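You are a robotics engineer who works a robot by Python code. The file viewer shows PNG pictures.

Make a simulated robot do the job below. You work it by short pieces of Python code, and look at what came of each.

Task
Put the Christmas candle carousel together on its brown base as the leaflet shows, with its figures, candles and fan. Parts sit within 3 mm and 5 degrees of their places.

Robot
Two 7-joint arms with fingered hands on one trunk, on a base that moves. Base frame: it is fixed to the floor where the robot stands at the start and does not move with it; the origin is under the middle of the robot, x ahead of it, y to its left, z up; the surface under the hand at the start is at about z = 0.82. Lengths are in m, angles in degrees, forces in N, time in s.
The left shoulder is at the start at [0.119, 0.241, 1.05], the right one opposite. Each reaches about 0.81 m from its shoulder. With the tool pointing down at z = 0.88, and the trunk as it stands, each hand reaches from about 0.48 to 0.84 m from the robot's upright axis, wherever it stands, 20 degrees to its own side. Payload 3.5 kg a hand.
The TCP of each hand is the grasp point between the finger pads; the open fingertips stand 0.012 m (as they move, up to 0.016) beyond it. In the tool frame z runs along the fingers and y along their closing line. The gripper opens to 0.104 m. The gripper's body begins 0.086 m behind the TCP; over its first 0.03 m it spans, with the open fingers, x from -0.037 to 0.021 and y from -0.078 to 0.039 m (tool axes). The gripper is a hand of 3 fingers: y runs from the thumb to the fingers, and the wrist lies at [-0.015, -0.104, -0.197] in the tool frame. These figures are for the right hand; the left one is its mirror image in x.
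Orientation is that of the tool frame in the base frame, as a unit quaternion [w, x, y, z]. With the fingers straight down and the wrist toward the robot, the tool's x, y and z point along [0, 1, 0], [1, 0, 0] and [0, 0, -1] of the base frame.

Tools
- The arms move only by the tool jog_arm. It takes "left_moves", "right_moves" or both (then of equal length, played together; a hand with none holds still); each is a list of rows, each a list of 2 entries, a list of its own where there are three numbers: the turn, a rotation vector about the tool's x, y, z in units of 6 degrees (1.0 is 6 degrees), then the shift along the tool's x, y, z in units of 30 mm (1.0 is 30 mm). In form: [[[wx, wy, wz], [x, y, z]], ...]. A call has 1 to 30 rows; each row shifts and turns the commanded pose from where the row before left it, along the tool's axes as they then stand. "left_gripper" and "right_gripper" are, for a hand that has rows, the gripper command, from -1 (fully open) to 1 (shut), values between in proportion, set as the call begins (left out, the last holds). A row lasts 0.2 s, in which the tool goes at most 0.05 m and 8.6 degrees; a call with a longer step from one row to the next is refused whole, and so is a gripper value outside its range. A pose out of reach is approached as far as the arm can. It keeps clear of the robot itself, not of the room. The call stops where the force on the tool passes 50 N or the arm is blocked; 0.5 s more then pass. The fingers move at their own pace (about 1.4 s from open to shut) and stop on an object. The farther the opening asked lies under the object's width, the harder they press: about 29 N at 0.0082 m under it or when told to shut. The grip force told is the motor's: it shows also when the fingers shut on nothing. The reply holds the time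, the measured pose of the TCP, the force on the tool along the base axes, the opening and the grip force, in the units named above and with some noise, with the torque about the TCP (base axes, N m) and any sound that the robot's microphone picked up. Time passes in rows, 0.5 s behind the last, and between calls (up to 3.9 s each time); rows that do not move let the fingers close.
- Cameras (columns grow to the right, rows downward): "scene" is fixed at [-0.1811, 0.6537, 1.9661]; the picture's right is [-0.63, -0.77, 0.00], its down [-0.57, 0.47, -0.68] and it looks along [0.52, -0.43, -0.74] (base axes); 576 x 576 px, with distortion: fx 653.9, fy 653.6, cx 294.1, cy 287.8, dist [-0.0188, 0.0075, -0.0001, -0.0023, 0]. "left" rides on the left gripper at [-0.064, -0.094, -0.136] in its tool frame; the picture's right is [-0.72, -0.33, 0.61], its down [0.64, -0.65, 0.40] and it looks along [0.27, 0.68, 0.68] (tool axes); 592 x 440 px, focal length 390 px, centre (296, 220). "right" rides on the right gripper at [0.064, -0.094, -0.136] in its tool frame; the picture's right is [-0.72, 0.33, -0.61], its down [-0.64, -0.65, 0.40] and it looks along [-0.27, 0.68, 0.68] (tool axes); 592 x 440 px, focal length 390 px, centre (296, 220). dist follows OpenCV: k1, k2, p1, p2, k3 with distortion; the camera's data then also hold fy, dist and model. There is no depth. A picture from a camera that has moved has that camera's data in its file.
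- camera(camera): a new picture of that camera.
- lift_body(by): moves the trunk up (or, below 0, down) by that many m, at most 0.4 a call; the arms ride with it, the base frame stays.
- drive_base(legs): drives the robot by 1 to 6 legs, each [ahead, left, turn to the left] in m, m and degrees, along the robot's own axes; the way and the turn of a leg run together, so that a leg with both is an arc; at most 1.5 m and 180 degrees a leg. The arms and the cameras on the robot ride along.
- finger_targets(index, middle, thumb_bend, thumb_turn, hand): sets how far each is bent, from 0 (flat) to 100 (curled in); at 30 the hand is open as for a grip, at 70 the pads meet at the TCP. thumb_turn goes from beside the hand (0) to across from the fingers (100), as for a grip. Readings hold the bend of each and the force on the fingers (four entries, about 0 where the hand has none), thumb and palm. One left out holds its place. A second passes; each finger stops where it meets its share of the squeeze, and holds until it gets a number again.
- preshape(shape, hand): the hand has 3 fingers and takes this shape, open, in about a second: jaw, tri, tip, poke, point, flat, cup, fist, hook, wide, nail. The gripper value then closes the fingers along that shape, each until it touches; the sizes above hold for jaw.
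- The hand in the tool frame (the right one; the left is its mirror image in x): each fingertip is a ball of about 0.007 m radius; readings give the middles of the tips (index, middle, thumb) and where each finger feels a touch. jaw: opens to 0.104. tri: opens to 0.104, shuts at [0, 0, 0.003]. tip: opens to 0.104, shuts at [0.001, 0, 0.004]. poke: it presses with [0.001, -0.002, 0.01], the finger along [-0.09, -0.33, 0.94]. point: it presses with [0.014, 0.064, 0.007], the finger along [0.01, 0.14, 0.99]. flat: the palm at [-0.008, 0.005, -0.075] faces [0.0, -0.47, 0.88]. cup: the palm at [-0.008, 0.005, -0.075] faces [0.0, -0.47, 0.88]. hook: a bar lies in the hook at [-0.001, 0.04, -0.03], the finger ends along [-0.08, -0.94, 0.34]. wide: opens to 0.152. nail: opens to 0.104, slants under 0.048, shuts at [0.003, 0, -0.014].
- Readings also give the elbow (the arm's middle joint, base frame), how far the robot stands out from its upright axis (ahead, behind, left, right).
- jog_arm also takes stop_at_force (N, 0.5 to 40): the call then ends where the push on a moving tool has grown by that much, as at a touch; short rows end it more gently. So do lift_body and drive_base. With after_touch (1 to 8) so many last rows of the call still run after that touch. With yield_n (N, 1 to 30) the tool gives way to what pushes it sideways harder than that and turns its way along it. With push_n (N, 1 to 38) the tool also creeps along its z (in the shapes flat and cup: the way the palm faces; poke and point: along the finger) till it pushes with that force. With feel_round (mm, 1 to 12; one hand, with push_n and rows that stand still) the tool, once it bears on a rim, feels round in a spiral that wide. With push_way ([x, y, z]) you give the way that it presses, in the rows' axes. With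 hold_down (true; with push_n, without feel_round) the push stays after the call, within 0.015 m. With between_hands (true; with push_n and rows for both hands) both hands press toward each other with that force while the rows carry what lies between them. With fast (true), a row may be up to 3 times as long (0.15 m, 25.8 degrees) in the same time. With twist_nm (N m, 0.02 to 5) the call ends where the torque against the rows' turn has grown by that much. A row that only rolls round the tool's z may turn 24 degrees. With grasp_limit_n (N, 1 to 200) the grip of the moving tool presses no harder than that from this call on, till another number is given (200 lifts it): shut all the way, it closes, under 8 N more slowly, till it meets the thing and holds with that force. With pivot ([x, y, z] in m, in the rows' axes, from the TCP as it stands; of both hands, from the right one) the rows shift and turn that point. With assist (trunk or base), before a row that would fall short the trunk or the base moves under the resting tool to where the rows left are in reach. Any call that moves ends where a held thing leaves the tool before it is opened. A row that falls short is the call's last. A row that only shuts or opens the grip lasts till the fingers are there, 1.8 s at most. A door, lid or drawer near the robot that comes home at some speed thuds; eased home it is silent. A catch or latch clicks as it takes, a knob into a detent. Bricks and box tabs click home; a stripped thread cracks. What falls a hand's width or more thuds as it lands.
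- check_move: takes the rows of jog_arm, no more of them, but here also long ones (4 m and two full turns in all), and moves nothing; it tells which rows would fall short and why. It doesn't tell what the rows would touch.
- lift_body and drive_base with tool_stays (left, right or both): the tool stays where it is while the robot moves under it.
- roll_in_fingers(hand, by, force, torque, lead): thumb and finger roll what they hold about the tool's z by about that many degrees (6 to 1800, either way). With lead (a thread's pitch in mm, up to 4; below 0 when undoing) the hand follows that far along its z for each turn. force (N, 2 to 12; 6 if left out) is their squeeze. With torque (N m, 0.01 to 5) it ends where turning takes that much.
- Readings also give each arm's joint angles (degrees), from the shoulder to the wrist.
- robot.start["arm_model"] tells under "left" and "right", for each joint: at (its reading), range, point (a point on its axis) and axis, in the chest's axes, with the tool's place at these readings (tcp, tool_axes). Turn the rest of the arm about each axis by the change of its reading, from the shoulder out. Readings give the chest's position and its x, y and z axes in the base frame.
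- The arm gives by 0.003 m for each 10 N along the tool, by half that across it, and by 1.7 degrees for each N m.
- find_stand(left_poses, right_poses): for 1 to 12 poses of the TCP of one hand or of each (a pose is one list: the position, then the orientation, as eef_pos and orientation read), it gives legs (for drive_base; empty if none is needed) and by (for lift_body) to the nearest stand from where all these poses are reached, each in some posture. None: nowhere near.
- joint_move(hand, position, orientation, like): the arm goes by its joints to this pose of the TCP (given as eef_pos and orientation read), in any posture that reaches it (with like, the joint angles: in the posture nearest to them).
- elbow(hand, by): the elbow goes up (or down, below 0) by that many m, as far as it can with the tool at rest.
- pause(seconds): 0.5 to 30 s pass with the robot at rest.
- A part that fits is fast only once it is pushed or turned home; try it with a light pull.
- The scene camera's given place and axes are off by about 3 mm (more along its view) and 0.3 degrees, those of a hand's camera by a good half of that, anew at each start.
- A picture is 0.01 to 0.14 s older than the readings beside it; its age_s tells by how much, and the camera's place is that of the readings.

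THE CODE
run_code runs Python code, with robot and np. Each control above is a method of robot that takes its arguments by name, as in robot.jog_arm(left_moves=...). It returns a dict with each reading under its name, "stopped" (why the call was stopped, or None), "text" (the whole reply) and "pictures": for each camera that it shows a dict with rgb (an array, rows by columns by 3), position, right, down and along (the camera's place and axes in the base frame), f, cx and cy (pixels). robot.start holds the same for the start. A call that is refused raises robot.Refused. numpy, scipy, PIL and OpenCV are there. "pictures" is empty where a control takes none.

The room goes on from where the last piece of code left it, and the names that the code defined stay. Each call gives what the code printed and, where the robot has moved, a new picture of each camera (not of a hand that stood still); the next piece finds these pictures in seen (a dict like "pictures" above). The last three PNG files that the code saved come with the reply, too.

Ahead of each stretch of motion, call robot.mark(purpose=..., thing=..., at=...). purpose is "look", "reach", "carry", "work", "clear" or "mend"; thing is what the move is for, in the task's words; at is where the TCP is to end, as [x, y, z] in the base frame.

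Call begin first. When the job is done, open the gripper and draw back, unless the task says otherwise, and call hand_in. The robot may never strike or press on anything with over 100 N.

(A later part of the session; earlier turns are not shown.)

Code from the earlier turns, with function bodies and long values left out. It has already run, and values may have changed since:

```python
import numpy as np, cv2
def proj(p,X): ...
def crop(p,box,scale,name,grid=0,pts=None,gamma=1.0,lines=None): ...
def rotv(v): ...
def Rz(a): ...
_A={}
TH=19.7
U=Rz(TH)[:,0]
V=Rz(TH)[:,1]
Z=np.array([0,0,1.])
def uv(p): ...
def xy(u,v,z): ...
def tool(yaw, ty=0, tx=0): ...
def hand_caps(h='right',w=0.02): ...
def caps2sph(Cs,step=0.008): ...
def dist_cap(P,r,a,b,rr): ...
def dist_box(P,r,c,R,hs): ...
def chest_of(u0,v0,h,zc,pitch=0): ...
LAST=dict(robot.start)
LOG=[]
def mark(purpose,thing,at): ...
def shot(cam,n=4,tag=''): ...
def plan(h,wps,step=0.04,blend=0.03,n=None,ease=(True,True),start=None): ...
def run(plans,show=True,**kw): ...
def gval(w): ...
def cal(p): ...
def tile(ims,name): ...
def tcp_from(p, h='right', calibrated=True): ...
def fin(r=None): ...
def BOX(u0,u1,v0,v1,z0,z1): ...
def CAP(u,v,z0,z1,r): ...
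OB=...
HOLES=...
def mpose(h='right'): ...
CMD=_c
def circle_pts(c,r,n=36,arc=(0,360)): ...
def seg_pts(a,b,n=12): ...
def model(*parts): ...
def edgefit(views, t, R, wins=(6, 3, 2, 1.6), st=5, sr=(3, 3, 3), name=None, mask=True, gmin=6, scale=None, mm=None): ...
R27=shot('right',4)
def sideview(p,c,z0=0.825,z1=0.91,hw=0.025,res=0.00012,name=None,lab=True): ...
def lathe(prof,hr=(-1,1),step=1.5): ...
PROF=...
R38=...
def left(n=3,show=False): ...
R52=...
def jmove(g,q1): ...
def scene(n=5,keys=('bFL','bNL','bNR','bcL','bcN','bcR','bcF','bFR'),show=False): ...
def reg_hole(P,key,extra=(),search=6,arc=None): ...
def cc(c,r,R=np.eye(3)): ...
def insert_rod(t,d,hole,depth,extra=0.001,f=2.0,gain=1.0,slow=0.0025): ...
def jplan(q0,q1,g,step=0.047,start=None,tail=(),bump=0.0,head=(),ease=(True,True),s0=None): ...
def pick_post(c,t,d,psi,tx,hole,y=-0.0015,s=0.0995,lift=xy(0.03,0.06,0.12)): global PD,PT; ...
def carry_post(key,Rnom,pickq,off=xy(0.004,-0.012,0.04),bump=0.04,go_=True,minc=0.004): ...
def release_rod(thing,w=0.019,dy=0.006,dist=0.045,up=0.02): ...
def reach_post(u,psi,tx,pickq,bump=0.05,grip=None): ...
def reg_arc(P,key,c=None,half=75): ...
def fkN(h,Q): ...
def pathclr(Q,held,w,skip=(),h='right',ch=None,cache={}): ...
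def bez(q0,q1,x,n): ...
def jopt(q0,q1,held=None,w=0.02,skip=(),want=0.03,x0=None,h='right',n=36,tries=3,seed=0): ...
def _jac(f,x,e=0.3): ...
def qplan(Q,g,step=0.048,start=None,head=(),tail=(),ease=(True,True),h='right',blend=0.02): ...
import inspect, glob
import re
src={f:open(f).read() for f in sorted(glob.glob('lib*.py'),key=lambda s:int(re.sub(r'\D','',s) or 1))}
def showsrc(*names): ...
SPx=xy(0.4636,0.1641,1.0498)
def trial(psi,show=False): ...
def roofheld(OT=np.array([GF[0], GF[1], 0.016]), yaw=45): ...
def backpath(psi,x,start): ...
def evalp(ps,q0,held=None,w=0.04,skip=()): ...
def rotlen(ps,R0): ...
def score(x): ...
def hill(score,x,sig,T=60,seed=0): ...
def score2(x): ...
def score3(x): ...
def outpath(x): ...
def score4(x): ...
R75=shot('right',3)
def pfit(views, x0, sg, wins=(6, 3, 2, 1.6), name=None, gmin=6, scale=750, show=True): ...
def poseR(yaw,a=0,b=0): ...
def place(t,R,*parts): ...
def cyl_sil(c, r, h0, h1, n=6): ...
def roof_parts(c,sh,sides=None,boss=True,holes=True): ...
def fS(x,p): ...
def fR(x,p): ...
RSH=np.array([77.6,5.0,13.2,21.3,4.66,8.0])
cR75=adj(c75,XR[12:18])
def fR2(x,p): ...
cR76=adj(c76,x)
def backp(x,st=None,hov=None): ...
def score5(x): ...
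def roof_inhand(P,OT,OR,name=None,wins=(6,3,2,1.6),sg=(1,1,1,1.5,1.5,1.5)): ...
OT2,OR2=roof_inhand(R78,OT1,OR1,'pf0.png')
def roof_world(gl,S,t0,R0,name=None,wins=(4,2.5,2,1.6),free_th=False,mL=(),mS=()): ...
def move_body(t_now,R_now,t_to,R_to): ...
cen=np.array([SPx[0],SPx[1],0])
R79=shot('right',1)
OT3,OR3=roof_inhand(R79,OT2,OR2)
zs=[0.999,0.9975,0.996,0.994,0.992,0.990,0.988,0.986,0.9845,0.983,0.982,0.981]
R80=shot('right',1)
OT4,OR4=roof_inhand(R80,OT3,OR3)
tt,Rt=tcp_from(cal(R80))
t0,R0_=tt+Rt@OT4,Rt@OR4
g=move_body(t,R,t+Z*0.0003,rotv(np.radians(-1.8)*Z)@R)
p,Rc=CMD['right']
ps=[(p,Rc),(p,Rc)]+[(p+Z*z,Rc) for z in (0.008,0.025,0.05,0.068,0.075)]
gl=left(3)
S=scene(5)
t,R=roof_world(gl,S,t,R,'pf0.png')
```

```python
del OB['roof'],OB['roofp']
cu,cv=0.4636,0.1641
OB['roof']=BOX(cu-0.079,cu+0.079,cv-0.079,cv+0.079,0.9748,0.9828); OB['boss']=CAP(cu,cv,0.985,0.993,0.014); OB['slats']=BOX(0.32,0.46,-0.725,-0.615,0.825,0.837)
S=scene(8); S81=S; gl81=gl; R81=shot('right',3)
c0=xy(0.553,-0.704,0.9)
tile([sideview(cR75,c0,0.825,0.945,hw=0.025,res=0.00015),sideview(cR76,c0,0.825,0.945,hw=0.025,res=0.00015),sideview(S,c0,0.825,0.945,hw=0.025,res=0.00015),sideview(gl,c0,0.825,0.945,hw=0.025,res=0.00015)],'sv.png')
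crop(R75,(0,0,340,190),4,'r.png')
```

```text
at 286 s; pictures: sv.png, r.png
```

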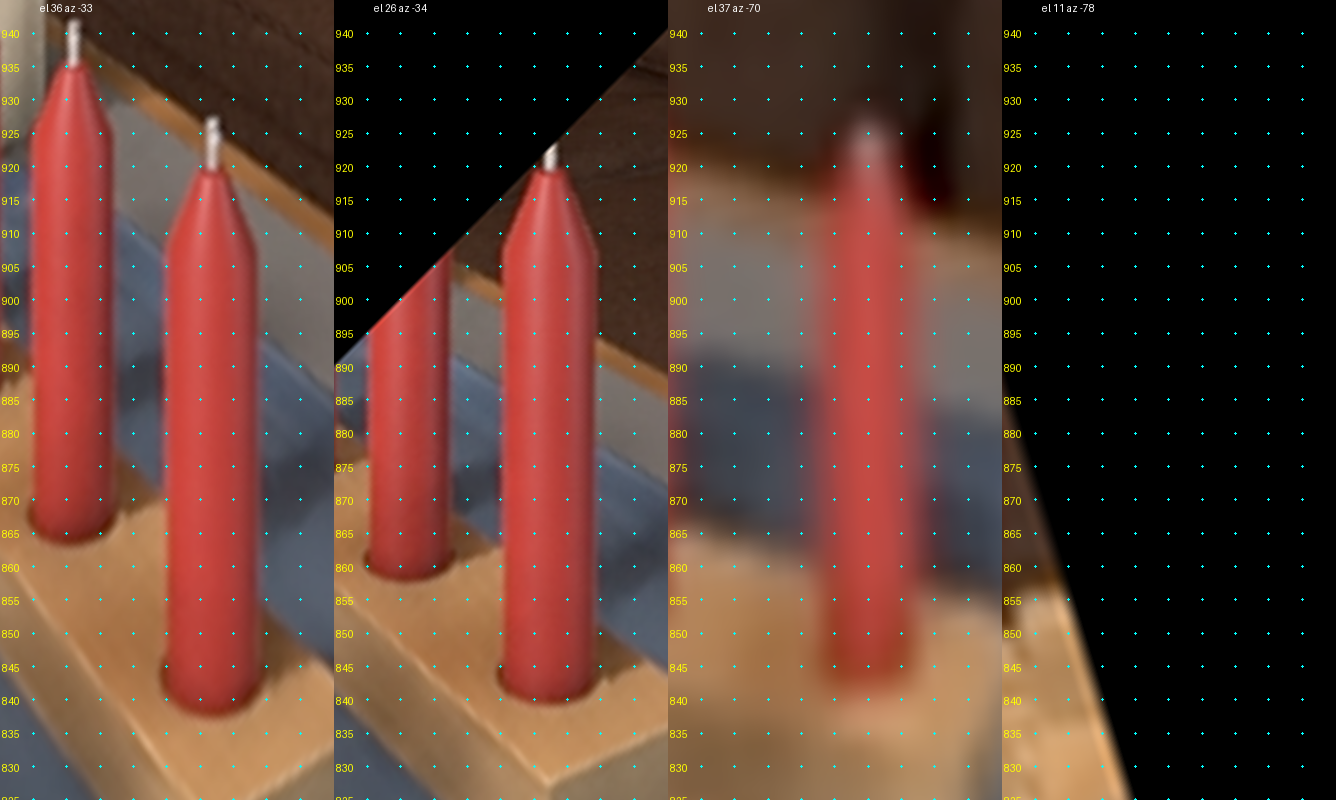

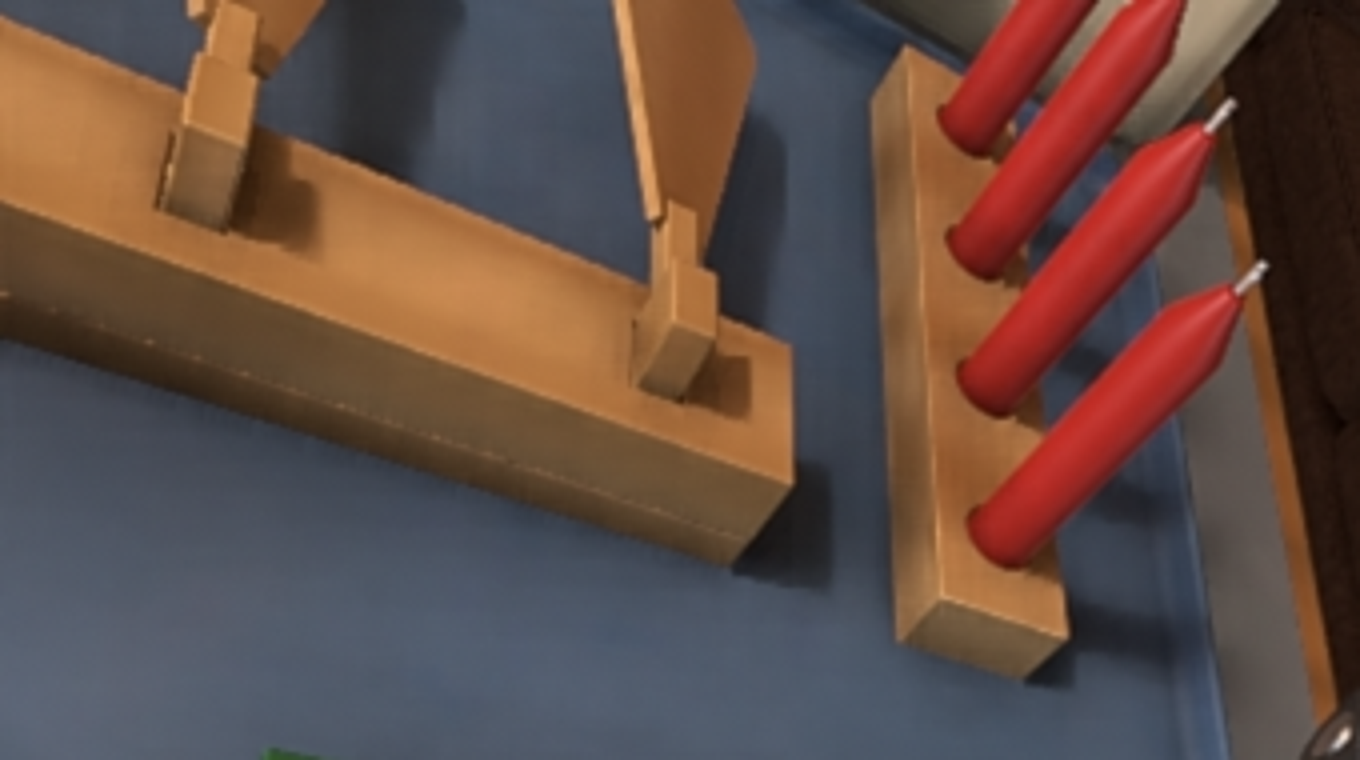

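```python
PROF['candle']=[(0,0),(6.1,0),(7,0.9),(7,82),(2,95),(0.9,95),(0.9,102),(0,102)]
CAND=[]
for i in range(4):
    c0=xy(0.553+0.0403*i,-0.7025+0.001*i,0.826); mod=lathe(PROF['candle'],(0.022,0.103),1.5)
    t,R,info=edgefit([(cR75,mod,[]),(cR76,mod,[]),(S81,mod,[])],c0,np.eye(3),wins=(4,2.5,1.6),st=3,sr=(0.15,0.15,0.01),name='pf0.png' if i==1 else None,scale=500,gmin=5)
    CAND.append(t); print(i,(uv(t)*1000).round(1),np.degrees(uv(R[:,2])[:2]).round(1),info)
prev=None
for r in [robot.start]+LOG:
    if 'chest position' not in r: continue
    cp=np.array(r['chest position']); x_,y_,hd=r['robot x, y, heading']; A=np.array(r['chest axes']).reshape(3,3)
    if prev is None or np.linalg.norm(cp-prev)>0.01: print(r.get('clock'),(Rz(-hd)@(cp-[x_,y_,0])).round(4),(Rz(-hd)@A[0]).round(3),uv(np.array([x_,y_,0])).round(3),round(hd-TH,1),r['trunk travel left (down, up)'],r['stands out'])
    prev=cp
print(_A['right']['rng']); print(uv(mpose('left')[0]),uv(mpose('left')[1].T).round(2) if False else [uv(a).round(2) for a in mpose('left')[1].T],LAST['left_joint angles'])
showsrc('chest_at','stand_chest','selfclear','shoulder','margin'); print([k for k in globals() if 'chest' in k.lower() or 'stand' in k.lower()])
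```

```text
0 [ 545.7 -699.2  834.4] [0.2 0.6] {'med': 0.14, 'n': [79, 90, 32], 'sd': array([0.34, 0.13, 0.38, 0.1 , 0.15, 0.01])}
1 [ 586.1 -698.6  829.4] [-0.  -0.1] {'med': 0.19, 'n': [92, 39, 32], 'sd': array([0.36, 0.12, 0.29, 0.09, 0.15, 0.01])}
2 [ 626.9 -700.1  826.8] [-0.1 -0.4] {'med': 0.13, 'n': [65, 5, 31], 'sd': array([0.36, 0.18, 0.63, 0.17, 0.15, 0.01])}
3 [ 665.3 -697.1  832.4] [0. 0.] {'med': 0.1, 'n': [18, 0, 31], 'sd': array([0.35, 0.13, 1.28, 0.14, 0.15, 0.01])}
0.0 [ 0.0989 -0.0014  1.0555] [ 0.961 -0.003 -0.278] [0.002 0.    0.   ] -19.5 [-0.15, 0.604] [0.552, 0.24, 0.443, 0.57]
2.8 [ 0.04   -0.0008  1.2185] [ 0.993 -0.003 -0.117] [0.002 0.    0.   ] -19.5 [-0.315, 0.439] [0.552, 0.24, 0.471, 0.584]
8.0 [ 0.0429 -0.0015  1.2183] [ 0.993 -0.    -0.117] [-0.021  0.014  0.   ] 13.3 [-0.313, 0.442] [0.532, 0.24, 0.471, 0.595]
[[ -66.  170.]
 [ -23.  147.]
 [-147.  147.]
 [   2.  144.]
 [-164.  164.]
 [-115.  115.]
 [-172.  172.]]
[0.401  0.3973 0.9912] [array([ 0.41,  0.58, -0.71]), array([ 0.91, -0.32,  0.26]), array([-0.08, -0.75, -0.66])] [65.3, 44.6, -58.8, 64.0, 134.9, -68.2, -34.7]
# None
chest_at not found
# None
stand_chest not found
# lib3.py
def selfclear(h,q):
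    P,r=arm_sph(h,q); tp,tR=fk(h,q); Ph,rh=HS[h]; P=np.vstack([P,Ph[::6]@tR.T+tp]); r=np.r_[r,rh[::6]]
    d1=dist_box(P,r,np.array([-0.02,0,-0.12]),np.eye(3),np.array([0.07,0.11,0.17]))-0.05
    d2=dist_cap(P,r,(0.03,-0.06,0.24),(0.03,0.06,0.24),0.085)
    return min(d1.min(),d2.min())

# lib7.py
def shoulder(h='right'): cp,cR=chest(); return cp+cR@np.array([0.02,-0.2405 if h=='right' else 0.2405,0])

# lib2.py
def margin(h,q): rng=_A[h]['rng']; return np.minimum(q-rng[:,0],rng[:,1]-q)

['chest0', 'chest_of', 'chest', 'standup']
at 286 s; pictures: pf0.png
```

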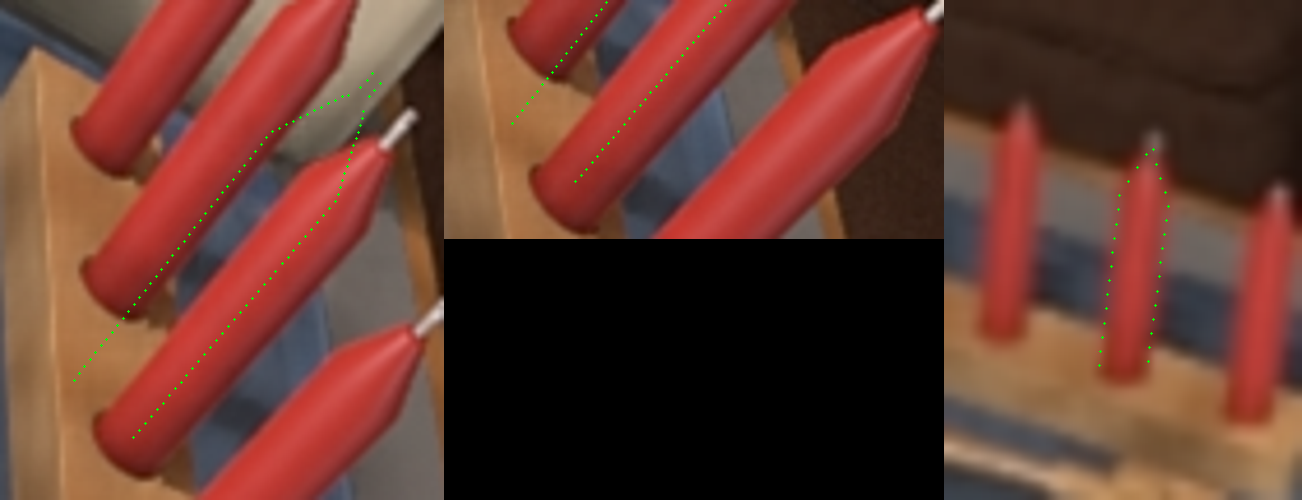

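```python
def candle_parts(c,sh,h0):
    r,hc,ht,rt,hw=np.array(sh)/1000; d=np.hypot(c[0],c[1]); a=np.arctan2(c[1],c[0]); b=np.arccos(r/d)
    out=cyl_sil(c,r,h0,hc-0.001,14)+cyl_sil(c,0.0008,ht+0.002,hw-0.001,2)
    el=np.arctan2(c[2]-hc,d); b2=np.arccos(np.clip(-np.tan(el)*(r-rt)/(ht-hc),-1,1))
    for s in (1,-1): e=np.array([np.cos(a+s*b2),np.sin(a+s*b2),0]); out.append(seg_pts(e*r+Z*hc,e*rt+Z*ht,6))
    return out
def fC(x,p):
    Ps=[]
    for i in range(4):
        t=xy((x[0]+x[2]*i)/1000,(x[1]+x[3]*i)/1000,0.826); c=p['position']-t; az=np.degrees(np.arctan2(c[1],c[0]))
        Ps.append(place(t,np.eye(3),*candle_parts(c,x[4:9],0.024),circle_pts((0,0,x[9]/1000),x[4]/1000,8,(az-50,az+50))))
    return (p,)+model(*Ps)
x,sd=pfit([(cR75,fC,[]),(cR76,fC,[]),(S81,fC,[])],[547.6,-702,40,0.8,7,82,95,2,102,18],[2,2,1,.6,.3,3,3,.5,3,3],wins=(4,2.5,2,1.6),name='pf0.png',scale=550)
print(x.round(2),sd.round(2)); XC=x
```

```text
pfit med 0.24 n [132, 56, 204]
[ 546.55 -699.22   40.76   -2.51    7.05   86.86   98.49    2.26  102.     19.47] [0.17 0.12 0.09 0.06 0.03 0.41 1.32 0.46 3.   0.14]
at 286 s; pictures: pf0.png
```

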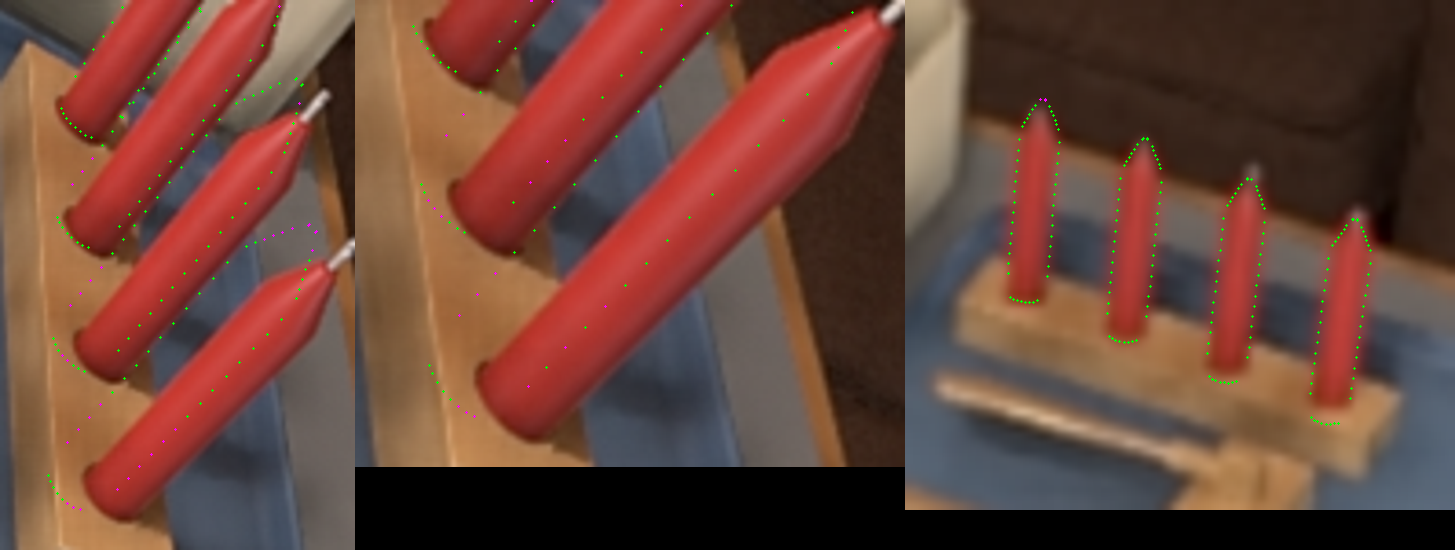

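```python
x,sd=pfit([(cR75,fC,[]),(cR76,fC,[]),(S81,fC,[])],[550,-710,40,0.8,7,81,94,2,101,18],[2,2,1,.6,.3,3,3,.5,3,3],wins=(4,2.5,2,1.6),name='pf0.png',scale=550)
print(x.round(2),sd.round(2)); XC=x
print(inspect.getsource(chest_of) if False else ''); showsrc('chest_of','chest','ikall','fkN')
```

```text
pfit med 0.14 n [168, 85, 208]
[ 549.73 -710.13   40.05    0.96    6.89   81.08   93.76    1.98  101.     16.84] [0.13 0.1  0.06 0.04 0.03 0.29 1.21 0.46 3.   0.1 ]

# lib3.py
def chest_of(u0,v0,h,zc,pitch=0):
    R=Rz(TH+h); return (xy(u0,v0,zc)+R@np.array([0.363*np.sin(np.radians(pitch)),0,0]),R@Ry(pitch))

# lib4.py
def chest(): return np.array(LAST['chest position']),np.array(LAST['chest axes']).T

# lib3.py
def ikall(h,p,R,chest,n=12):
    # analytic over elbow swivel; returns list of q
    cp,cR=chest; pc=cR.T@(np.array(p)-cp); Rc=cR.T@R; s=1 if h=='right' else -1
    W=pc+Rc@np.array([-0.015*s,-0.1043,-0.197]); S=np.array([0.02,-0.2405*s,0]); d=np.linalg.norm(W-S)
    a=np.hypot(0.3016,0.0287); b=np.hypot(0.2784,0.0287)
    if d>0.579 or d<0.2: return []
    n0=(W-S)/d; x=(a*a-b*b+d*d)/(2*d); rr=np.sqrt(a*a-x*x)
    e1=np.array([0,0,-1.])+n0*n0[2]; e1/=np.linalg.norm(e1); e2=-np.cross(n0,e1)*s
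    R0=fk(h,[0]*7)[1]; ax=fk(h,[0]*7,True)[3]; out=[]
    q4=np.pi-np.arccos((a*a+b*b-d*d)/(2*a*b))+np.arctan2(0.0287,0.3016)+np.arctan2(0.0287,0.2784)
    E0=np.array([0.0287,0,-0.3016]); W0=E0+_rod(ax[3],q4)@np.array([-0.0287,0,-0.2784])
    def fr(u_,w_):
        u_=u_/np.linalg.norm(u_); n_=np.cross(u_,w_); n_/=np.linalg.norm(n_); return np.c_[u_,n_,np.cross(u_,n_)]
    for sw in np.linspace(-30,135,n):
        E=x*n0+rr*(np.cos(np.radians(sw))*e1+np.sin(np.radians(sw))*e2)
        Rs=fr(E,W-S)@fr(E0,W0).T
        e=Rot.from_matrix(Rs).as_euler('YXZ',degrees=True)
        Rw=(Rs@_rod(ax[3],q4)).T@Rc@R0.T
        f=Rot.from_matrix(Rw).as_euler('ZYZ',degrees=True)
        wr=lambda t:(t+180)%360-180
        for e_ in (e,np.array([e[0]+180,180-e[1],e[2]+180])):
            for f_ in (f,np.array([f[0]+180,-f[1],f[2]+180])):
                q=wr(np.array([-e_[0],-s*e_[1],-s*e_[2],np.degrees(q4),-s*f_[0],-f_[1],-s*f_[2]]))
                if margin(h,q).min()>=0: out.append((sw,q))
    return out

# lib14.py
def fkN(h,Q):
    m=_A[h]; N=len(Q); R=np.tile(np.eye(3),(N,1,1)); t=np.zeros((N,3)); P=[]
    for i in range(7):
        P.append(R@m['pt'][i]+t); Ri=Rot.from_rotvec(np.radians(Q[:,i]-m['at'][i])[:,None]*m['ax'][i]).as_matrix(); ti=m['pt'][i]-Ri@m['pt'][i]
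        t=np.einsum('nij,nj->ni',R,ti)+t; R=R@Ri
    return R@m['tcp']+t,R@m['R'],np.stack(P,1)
at 286 s; pictures: pf0.png
```

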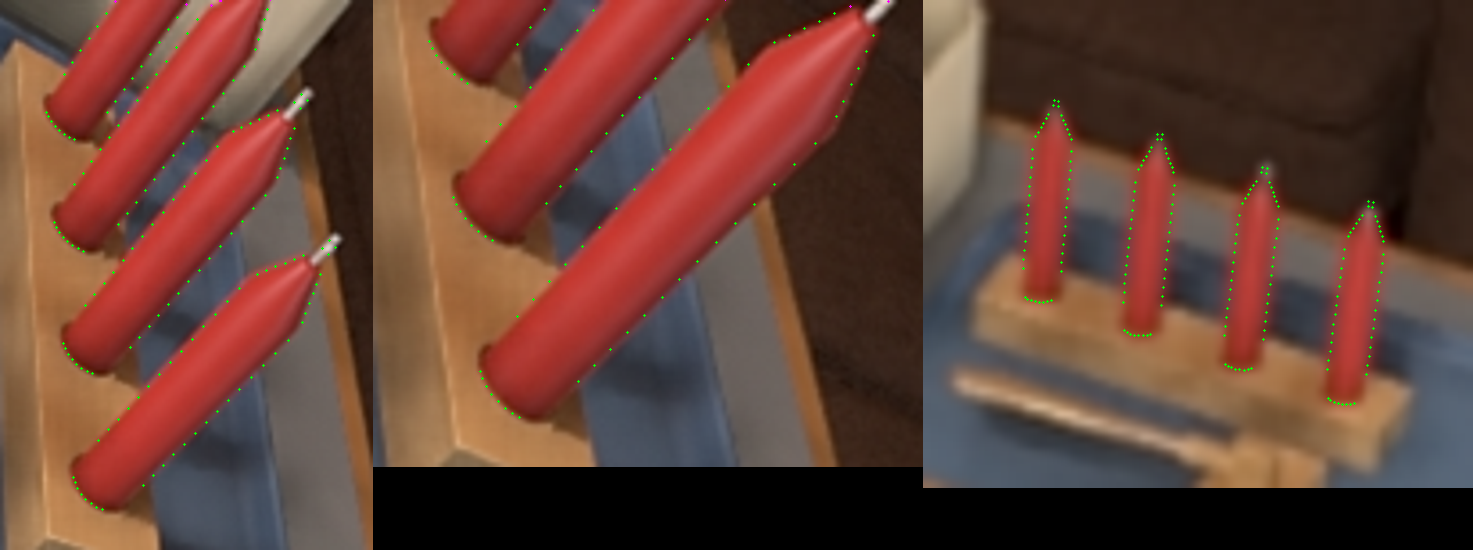

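```python
CAND=[xy((XC[0]+XC[2]*i)/1000,(XC[1]+XC[3]*i)/1000,0.826) for i in range(4)]
PROF['candle']=[(0,0),(6.0,0),(6.9,0.9),(6.9,81),(2,94),(0.8,94),(0.8,101),(0,101)]
c=xy(0.56,-0.40,0.87); cands=[]
for k,vv in list(globals().items()):
    if isinstance(vv,dict) and 'rgb' in vv and vv.get('cam')=='right' and k.startswith('R'):
        if (c-vv['position'])@vv['along']>0.03:
            q=proj(vv,c)[0]
            if 0<q[0]<592 and 0<q[1]<440: cands.append(k); print(k,q.round(0),np.linalg.norm(c-vv['position']).round(2),uv(vv['position']).round(2),end=' | ')
crop(S81,(270,160,410,290),7,'s.png'); crop(gl81,(470,110,592,230),8,'l.png')
```

```text
Rd [342. 168.] 0.41 [ 0.18 -0.31  1.  ] | R4 [320. 190.] 0.45 [ 0.16 -0.41  1.07] | R5 [379. 148.] 0.4 [ 0.18 -0.38  0.99] | R6 [375. 165.] 0.4 [ 0.16 -0.35  0.94] | Ra [374. 136.] 0.4 [ 0.18 -0.31  0.95] | Rb [374. 136.] 0.4 [ 0.18 -0.31  0.95] | R25 [330.  81.] 0.33 [ 0.31 -0.56  1.02] | R26 [330.  81.] 0.33 [ 0.31 -0.56  1.02] | R27 [335.  62.] 0.33 [ 0.31 -0.56  1.  ] | R28 [334.  62.] 0.33 [ 0.31 -0.56  1.  ] | R29 [327.  84.] 0.34 [ 0.31 -0.56  1.02] | R38 [383. 251.] 0.3 [ 0.42 -0.2   1.03] | R39 [421. 233.] 0.28 [ 0.42 -0.19  1.  ] | R40 [421. 233.] 0.28 [ 0.42 -0.19  1.  ] | R41 [396. 243.] 0.29 [ 0.42 -0.19  1.02] | R45 [332. 225.] 0.27 [ 0.41 -0.25  1.04] | R46 [371. 207.] 0.25 [ 0.42 -0.25  1.  ] | R47 [344. 219.] 0.26 [ 0.41 -0.25  1.03] | R52 [278. 186.] 0.24 [ 0.41 -0.31  1.03] | R53 [309. 164.] 0.22 [ 0.41 -0.31  1.  ] | R54 [289. 184.] 0.23 [ 0.41 -0.31  1.02] |
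at 286 s; pictures: s.png, l.png
```

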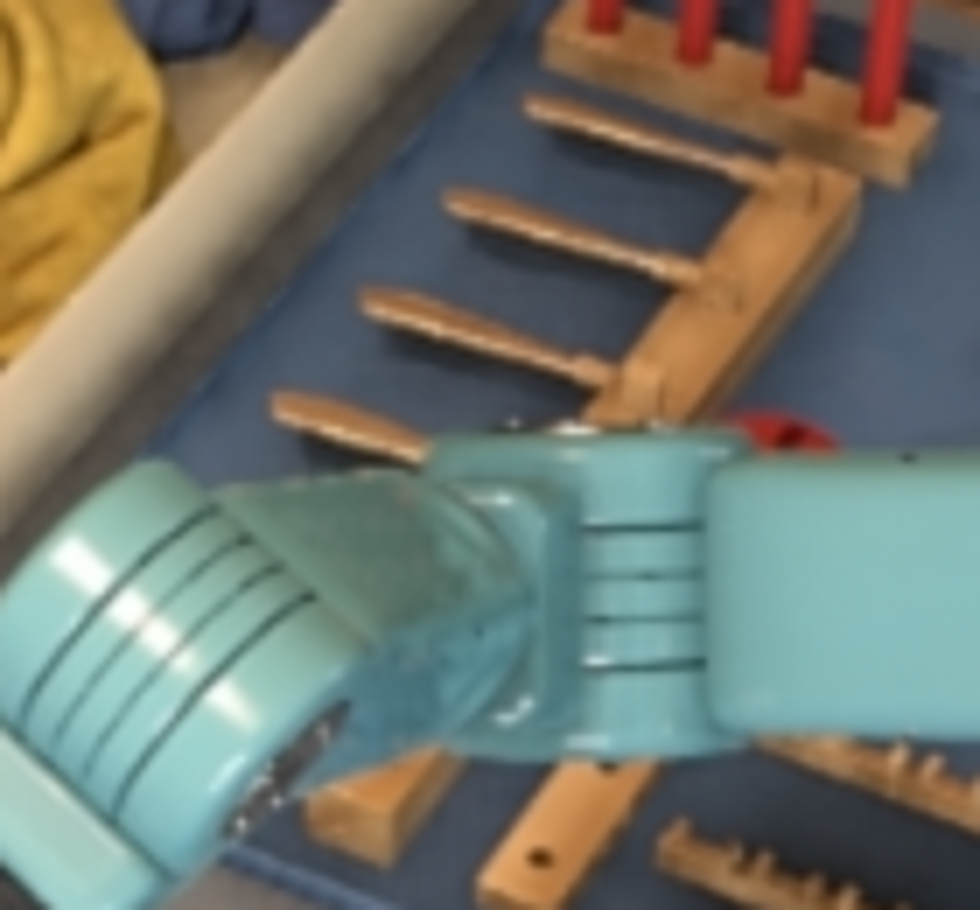

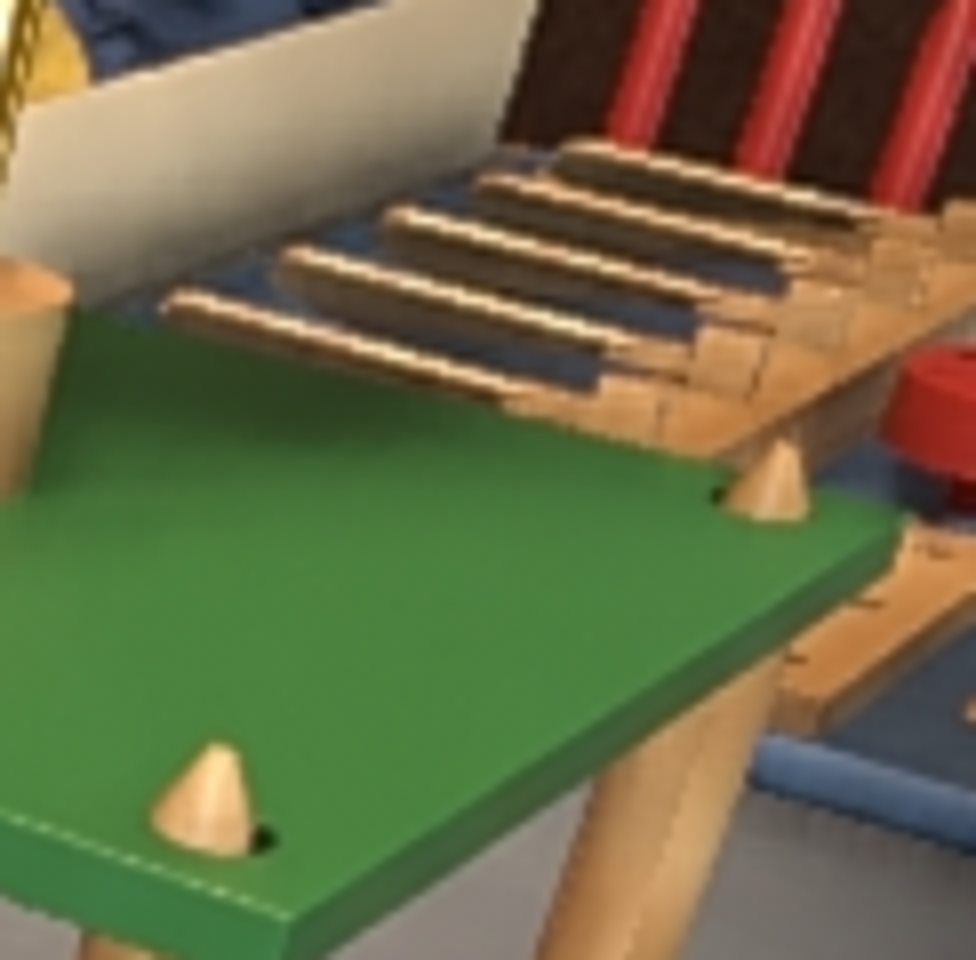

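```python
crop(R52,(60,0,460,300),3.2,'a.png'); crop(R27,(130,0,520,260),3.2,'b.png'); crop(R38,(200,60,520,330),4,'c.png')
```

```text
at 286 s; pictures: a.png, b.png, c.png
```

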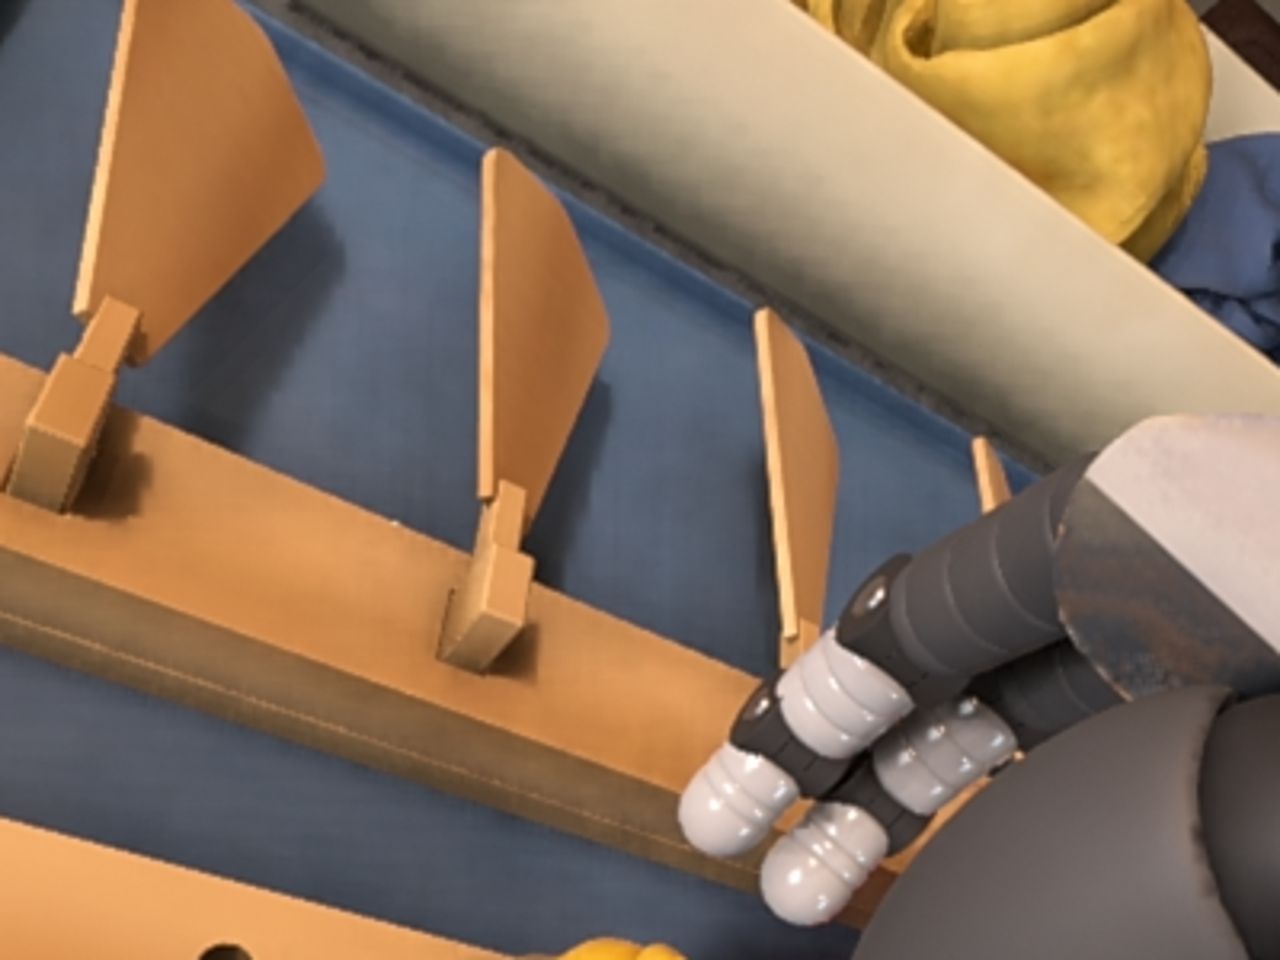

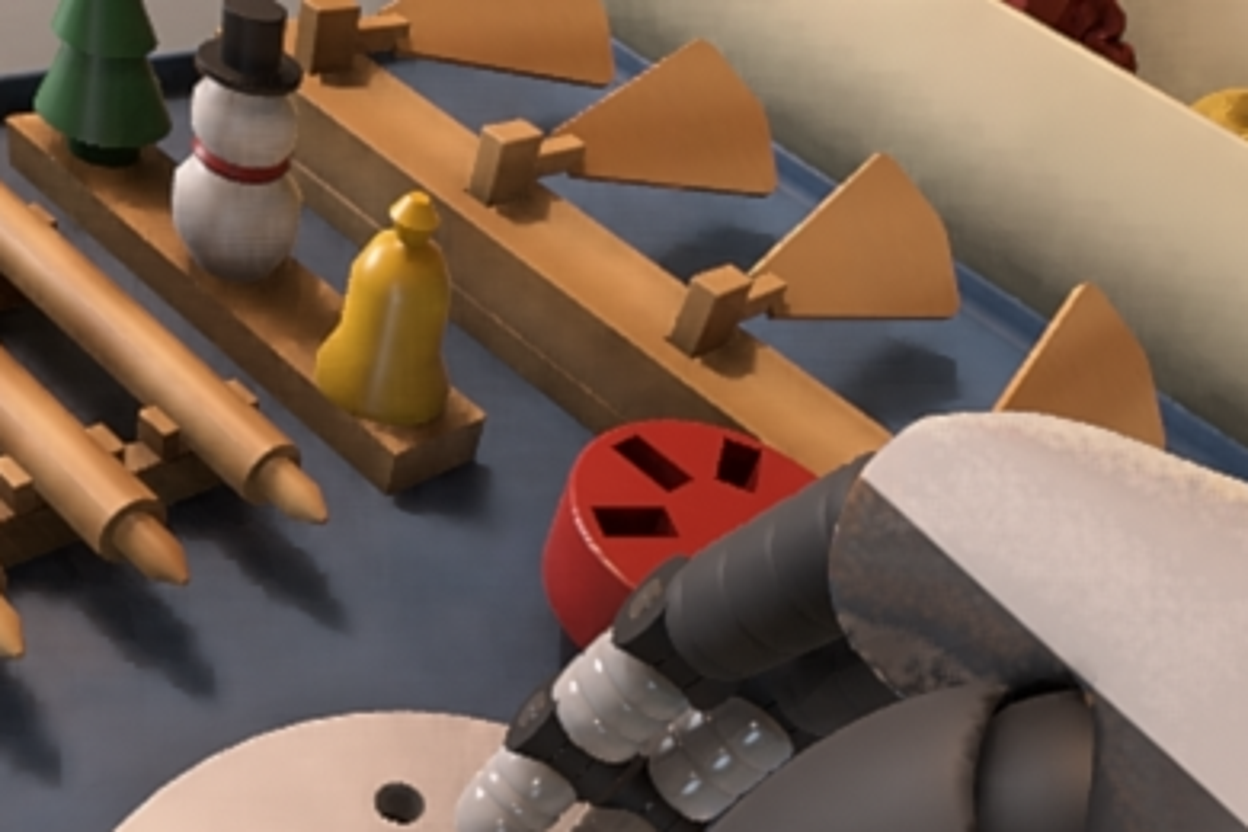

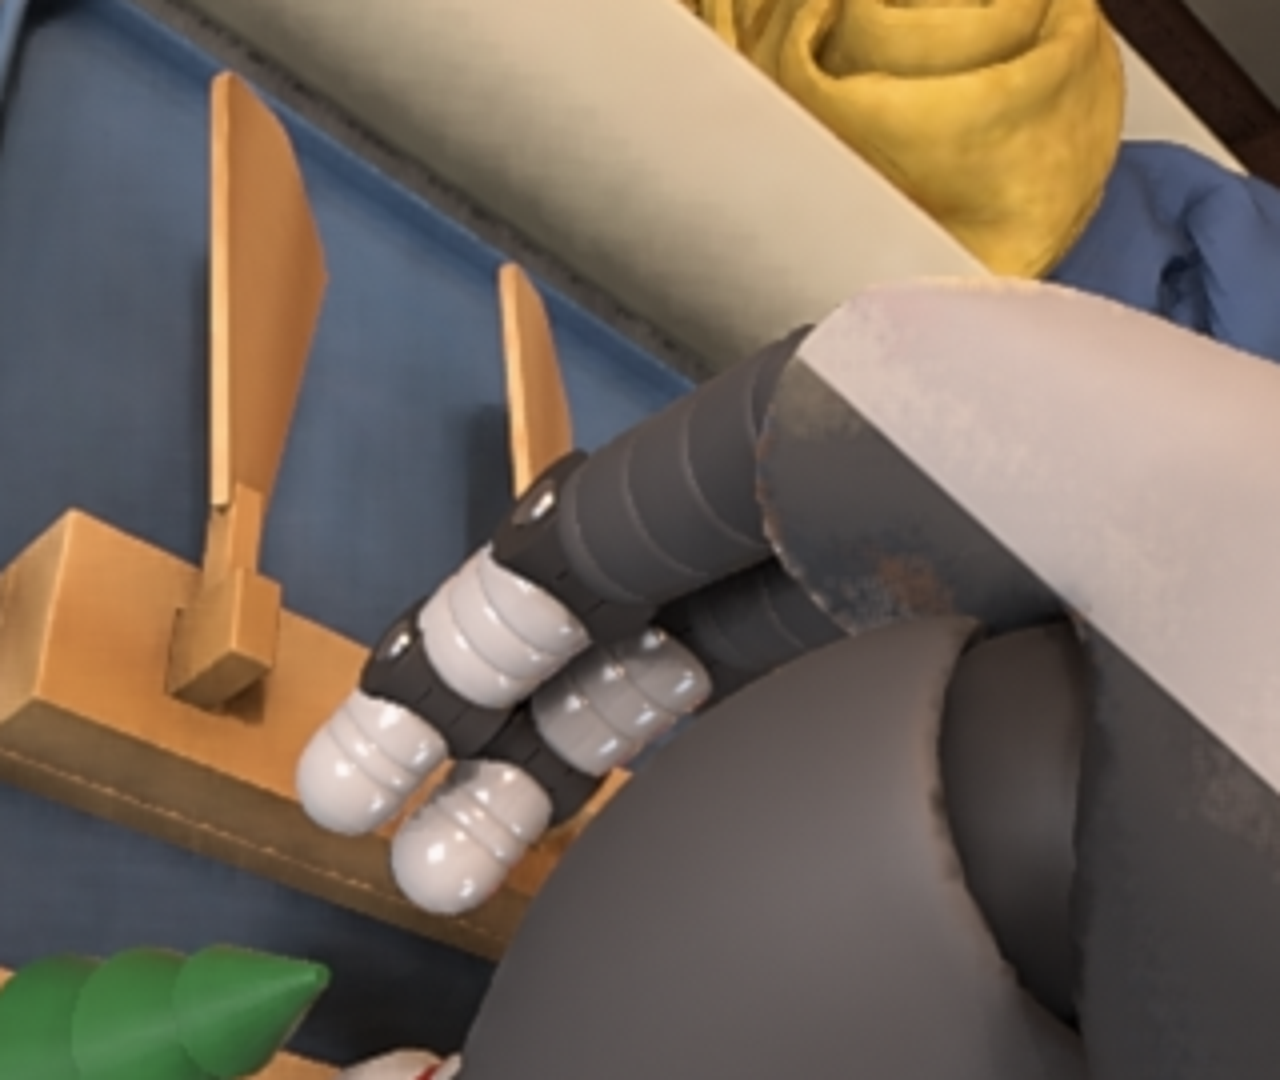

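```python
for k in ('candles',): OB.pop(k,None)
for i,c in enumerate(CAND): a=uv(c); OB['cand%d'%i]=CAP(a[0],a[1],0.84,0.906,0.007); OB['wick%d'%i]=CAP(a[0],a[1],0.905,0.926,0.002)
OB['crack']=BOX(0.53,0.69,-0.724,-0.694,0.825,0.843)
OB['hub']=BOX(0.463,0.517,-0.508,-0.454,0.825,0.861)
OB['blades']=BOX(0.535,0.68,-0.675,-0.262,0.825,0.887)
CUPS={k:HOLES['bc'+k][0] for k in 'FLNR'}
_hs={}
def hclear(p,R,w=0.02,skip=(),h='right',names=False):
    if (h,w) not in _hs: _hs[(h,w)]=caps2sph(hand_caps(h,w),0.008)
    Ph,rh=_hs[(h,w)]; P=Ph@R.T+p
    L=[((dist_box(P,rh,*o[1:]) if o[0]=='b' else dist_cap(P,rh,*o[1:])).min(),n) for n,o in OB.items() if n not in skip]
    return min(L) if names else min(L)[0]
GFc=np.array([-0.0023,0.0,0.003])
def cpose(foot,psi,ty,h=0.071): R=tool(TH+psi,ty); return foot+Z*h-R@GFc,R
PS=np.arange(-180,180,10); TY=[-90,-75,-60,-45,-30,-20,-12,0,12,20,30,45,60,75,90]
HC={}
for k,c in CUPS.items():
    HC[k]=np.array([[min(hclear(*cpose(c+Z*dz,ps_,ty),w=w_,skip=('lfing','lthumb')) for dz,w_ in ((-0.017,0.026),(0.008,0.014))) for ps_ in PS] for ty in TY])
for i,c in enumerate(CAND):
    sk=['cand%d'%j for j in range(i+1)]+['wick%d'%j for j in range(i+1)]
    HC[i]=np.array([[hclear(*cpose(c,ps_,ty),w=0.03,skip=sk) for ps_ in PS] for ty in TY])
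def pmap(M,f=1000):
    print('     '+' '.join('%4d'%p for p in PS))
    for ty,row in zip(TY,M): print('%4d '%ty+' '.join('%4d'%(v*f) if v>0.001 else '   .' for v in row))
for k in ('L',0): print(k); pmap(HC[k])
```

```text
Traceback (most recent call last):
  File "code215", line 18, in <module>
    HC[k]=np.array([[min(hclear(*cpose(c+Z*dz,ps_,ty),w=w_,skip=('lfing','lthumb')) for dz,w_ in ((-0.017,0.026),(0.008,0.014))) for ps_ in PS] for ty in TY])
                     ~~~^^^^^^^^^^^^^^^^^^^^^^^^^^^^^^^^^^^^^^^^^^^^^^^^^^^^^^^^^^^^^^^^^^^^^^^^^^^^^^^^^^^^^^^^^^^^^^^^^^^^^^^^
  File "code215", line 18, in <genexpr>
    HC[k]=np.array([[min(hclear(*cpose(c+Z*dz,ps_,ty),w=w_,skip=('lfing','lthumb')) for dz,w_ in ((-0.017,0.026),(0.008,0.014))) for ps_ in PS] for ty in TY])
                         ~~~~~~^^^^^^^^^^^^^^^^^^^^^^^^^^^^^^^^^^^^^^^^^^^^^^^^^^^^
  File "code215", line 11, in hclear
    L=[((dist_box(P,rh,*o[1:]) if o[0]=='b' else dist_cap(P,rh,*o[1:])).min(),n) for n,o in OB.items() if n not in skip]
         ~~~~~~~~^^^^^^^^^^^^^
ValueError: operands could not be broadcast together with shapes (62,) (3,)
at 286 s; pictures: none, as the robot has not moved
```

```python
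showsrc('dist_box','caps2sph')
Ph,rh=caps2sph(hand_caps('right',0.026),0.008); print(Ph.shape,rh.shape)
print([np.shape(v) for v in cpose(CUPS['L'],0,20)], np.shape(CUPS['L']))
for n,o in OB.items():
    if o[0]=='b': print(n,[np.shape(v) for v in o[1:]],end='; ')
```

```text
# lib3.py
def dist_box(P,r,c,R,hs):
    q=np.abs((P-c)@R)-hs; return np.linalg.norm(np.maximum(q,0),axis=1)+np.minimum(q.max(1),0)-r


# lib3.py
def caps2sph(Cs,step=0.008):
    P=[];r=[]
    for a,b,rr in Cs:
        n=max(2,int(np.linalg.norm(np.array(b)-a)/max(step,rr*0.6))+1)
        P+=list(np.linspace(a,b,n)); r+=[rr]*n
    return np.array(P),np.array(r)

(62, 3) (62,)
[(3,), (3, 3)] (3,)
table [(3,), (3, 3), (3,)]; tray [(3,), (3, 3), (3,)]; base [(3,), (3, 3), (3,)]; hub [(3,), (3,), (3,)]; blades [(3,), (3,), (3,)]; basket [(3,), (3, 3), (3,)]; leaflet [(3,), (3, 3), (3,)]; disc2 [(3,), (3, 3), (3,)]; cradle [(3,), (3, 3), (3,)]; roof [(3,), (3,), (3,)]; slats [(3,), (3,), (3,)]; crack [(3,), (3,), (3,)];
at 286 s; pictures: none, as the robot has not moved
```

```python
allsrc='\n'.join(src.values())
for nm in ['RT','RC','HOV','PS','TY','XC','XR','HC','CUPS','CAND','place','hill','score','trial','box','sc','out','ok','hd','sig','rv','src']:
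    m=re.findall(r'^(?:def )?'+nm+r'\b\s*[=(].*$',allsrc,re.M)
    if m: print(nm,m[:2])
RT=Rz(TH)
OB['roof']=BOX(cu-0.079,cu+0.079,cv-0.079,cv+0.079,0.9748,0.9828); OB['slats']=BOX(0.32,0.46,-0.725,-0.615,0.825,0.837)
OB['crack']=BOX(0.53,0.69,-0.724,-0.694,0.825,0.843); OB['hub']=BOX(0.463,0.517,-0.508,-0.454,0.825,0.861); OB['blades']=BOX(0.535,0.68,-0.675,-0.262,0.825,0.887)
HC={}
for k,c in CUPS.items():
    HC[k]=np.array([[min(hclear(*cpose(c+Z*dz,ps_,ty),w=w_,skip=('lfing','lthumb')) for dz,w_ in ((-0.017,0.026),(0.008,0.014))) for ps_ in PS] for ty in TY])
for i,c in enumerate(CAND):
    sk=['cand%d'%j for j in range(i+1)]+['wick%d'%j for j in range(i+1)]
    HC[i]=np.array([[hclear(*cpose(c,ps_,ty),w=0.03,skip=sk) for ps_ in PS] for ty in TY])
def pmap(M,f=1000):
    print('     '+' '.join('%4d'%p for p in PS))
    for ty,row in zip(TY,M): print('%4d '%ty+' '.join('%4d'%(v*f) if v>0.001 else '   .' for v in row))
for k in ('L',0): print(k); pmap(HC[k])
```

```text
RT ['RT=Rz(TH)']
L
     -180 -170 -160 -150 -140 -130 -120 -110 -100  -90  -80  -70  -60  -50  -40  -30  -20  -10    0   10   20   30   40   50   60   70   80   90  100  110  120  130  140  150  160  170
 -90    .    .    .    .    .    .    .    .    .    .    .    .    8   15   22   28   27   18    6    .    .    .    .    .    .    .    .    .    .    .    .    .    .    .    .    .
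 -75    .    .    .    .    .    .    .    .    .    .    .    .    7   15   21   27   31   32   33   34   32   32   25   18   12    .    .    .    .    .    .    .    .    .    .    .
 -60    .    .    .    .    .    .    .    .    .    .    .    .    1   10   16   21   26   30   32   34   35   31   24   18    9    .    .    .    .    .    .    .    .    .    .    .
 -45    .    .    .    .    .    .    .    .    .    .    .    .    .    1    7   13   18   23   27   32   30   25   20   11    1    .    .    .    .    .    .    .    .    .    .    .
 -30    .    .    .    .    .    .    .    .    .    .    .    .    .    .    .    4    9   15   20   24   22   17   11    3    .    .    .    .    .    .    .    .    .    .    .    .
 -20    .    .    .    .    .    .    .    .    .    .    .    .    .    .    .    .    3    8   14   19   16   11    4    .    .    .    .    .    .    .    .    .    .    .    .    .
 -12    .    .    .    .    .    .    .    .    .    .    .    .    .    .    .    .    .    3    9   14   10    5    .    .    .    .    .    .    .    .    .    .    .    .    .    .
   0    .    .    .    .    .    .    .    .    .    .    .    .    .    .    .    .    .    .    .    2    .    .    .    .    .    .    .    .    .    .    .    .    .    .    .    .
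  12    7    1    .    .    .    .    .    .    .    .    .    .    .    .    .    .    .    .    .    .    .    .    .    .    .    .    .    .    .    .    .    .    .    .    1    6
  20   13    7    2    .    .    .    .    .    .    .    .    .    .    .    .    .    .    .    .    .    .    .    .    .    .    .    .    .    .    .    .    .    .    3    9   15
  30   19   14    8    3    .    .    .    .    .    .    .    .    .    .    .    .    .    .    .    .    .    .    .    .    .    .    .    .    .    .    .    .    4   11   17   22
  45   27   22   18   12    6    .    .    .    .    .    .    .    .    .    .    .    .    .    .    .    .    .    .    .    .    .    .    .    .    .    .    6   15   21   26   30
  60   33   30   25   20   15    9    .    .    .    .    .    .    .    .    .    .    .    .    .    .    .    .    .    .    .    .    .    .    .    .    4   14   23   29   34   34
  75   33   32   31   27   21   15    7    .    .    .    .    .    .    .    .    .    .    .    .    .    .    .    .    .    .    .    .    .    .    .    .    .    .   14   36   35
  90   29   33   32   28   22   15    8    .    .    .    .    .    .    .    .    .    .    .    .    .    .    .    .    .    .    .    .    .    .    .    .    .    .    .   18   22
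0
     -180 -170 -160 -150 -140 -130 -120 -110 -100  -90  -80  -70  -60  -50  -40  -30  -20  -10    0   10   20   30   40   50   60   70   80   90  100  110  120  130  140  150  160  170
 -90    .    .    .    .    .    .    .    .    .    .    .    .    .    .    .    .    .    .    .    .    .    .    .    .    .    .    .    .    .    .    .    1    6    6    2    .
 -75    1    .    .    .    .    .    .    .    .    .    .    .    .    .    .    .    .    .    .    .    .    .    .    .    .    .    .    1    3    7    9   11   11    8    4    2
 -60    1    .    .    .    .    .    .    .    .    .    .    .    .    .    .    .    .    .    2    3    3    3    2    1    1    1    1    3    5    8   10   13   12    8    5    2
 -45    1    .    .    .    .    .    .    .    .    5    5    6    2    .    .    .    .    .    .    2    2    3    5    4    3    3    4    5    7    8   11   12   12    9    5    2
 -30    .    .    .    .    .    .    3    7    6    6    6    6    5    .    .    .    .    .    .    .    1    2    4    6    5    5    5    6    7    9   10   10   12    9    5    3
 -20    .    .    .    .    .    3    9    7    6    6    6    6    7    1    .    .    .    .    .    .    .    1    3    7    6    5    6    6    8    8    8    9   10    9    6    3
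 -12    .    .    .    .    2    8    9    8    7    6    6    6    8    5    .    .    .    .    .    .    .    1    3    6    6    6    6    7    8    7    7    8    9    9    6    3
   0    .    .    .    4    8   11   10    8    7    6    6    7    8    8    4    .    .    .    .    .    .    .    2    6    7    7    7    7    6    6    6    7    8    9    4    .
  12    .    .    2    4    8   12   10    8    7    7    6    7    8    8    5    2    .    .    .    .    .    .    .    4    8    8    8    6    6    5    5    6    8    3    .    .
  20    .    1    2    4    8   12   10    8    7    7    7    7    8    8    5    2    1    .    .    .    .    .    .    .    7    9    8    6    5    5    5    6    4    .    .    .
  30    .    1    2    5    8   12   10    9    7    7    7    8    9    9    6    3    2    .    .    .    .    .    .    .    4    9    7    5    5    4    5    4    .    .    .    .
  45    .    1    2    5    8   12   10    9    8    7    7    8    9   10    7    4    3    2    1    .    .    .    .    .    1    7    6    4    3    3    2    .    .    .    .    .
  60    .    1    2    5    9   10   10    9    8    8    8    8    9   11    9    6    4    3    2    .    .    .    .    .    .    .    .    .    .    .    .    .    .    .    .    .
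  75    .    .    .    .    .    7    7    7    7    8    8    9   10   12   11    8    5    4    2    .    .    .    .    .    .    .    .    .    .    .    .    .    .    .    .    .
  90    .    .    .    .    .    .    .    .    .    .    .    .    .    .    .    6    5    3    1    .    .    .    .    .    .    .    .    .    .    .    .    .    .    .    .    .
at 286 s; pictures: none, as the robot has not moved
```

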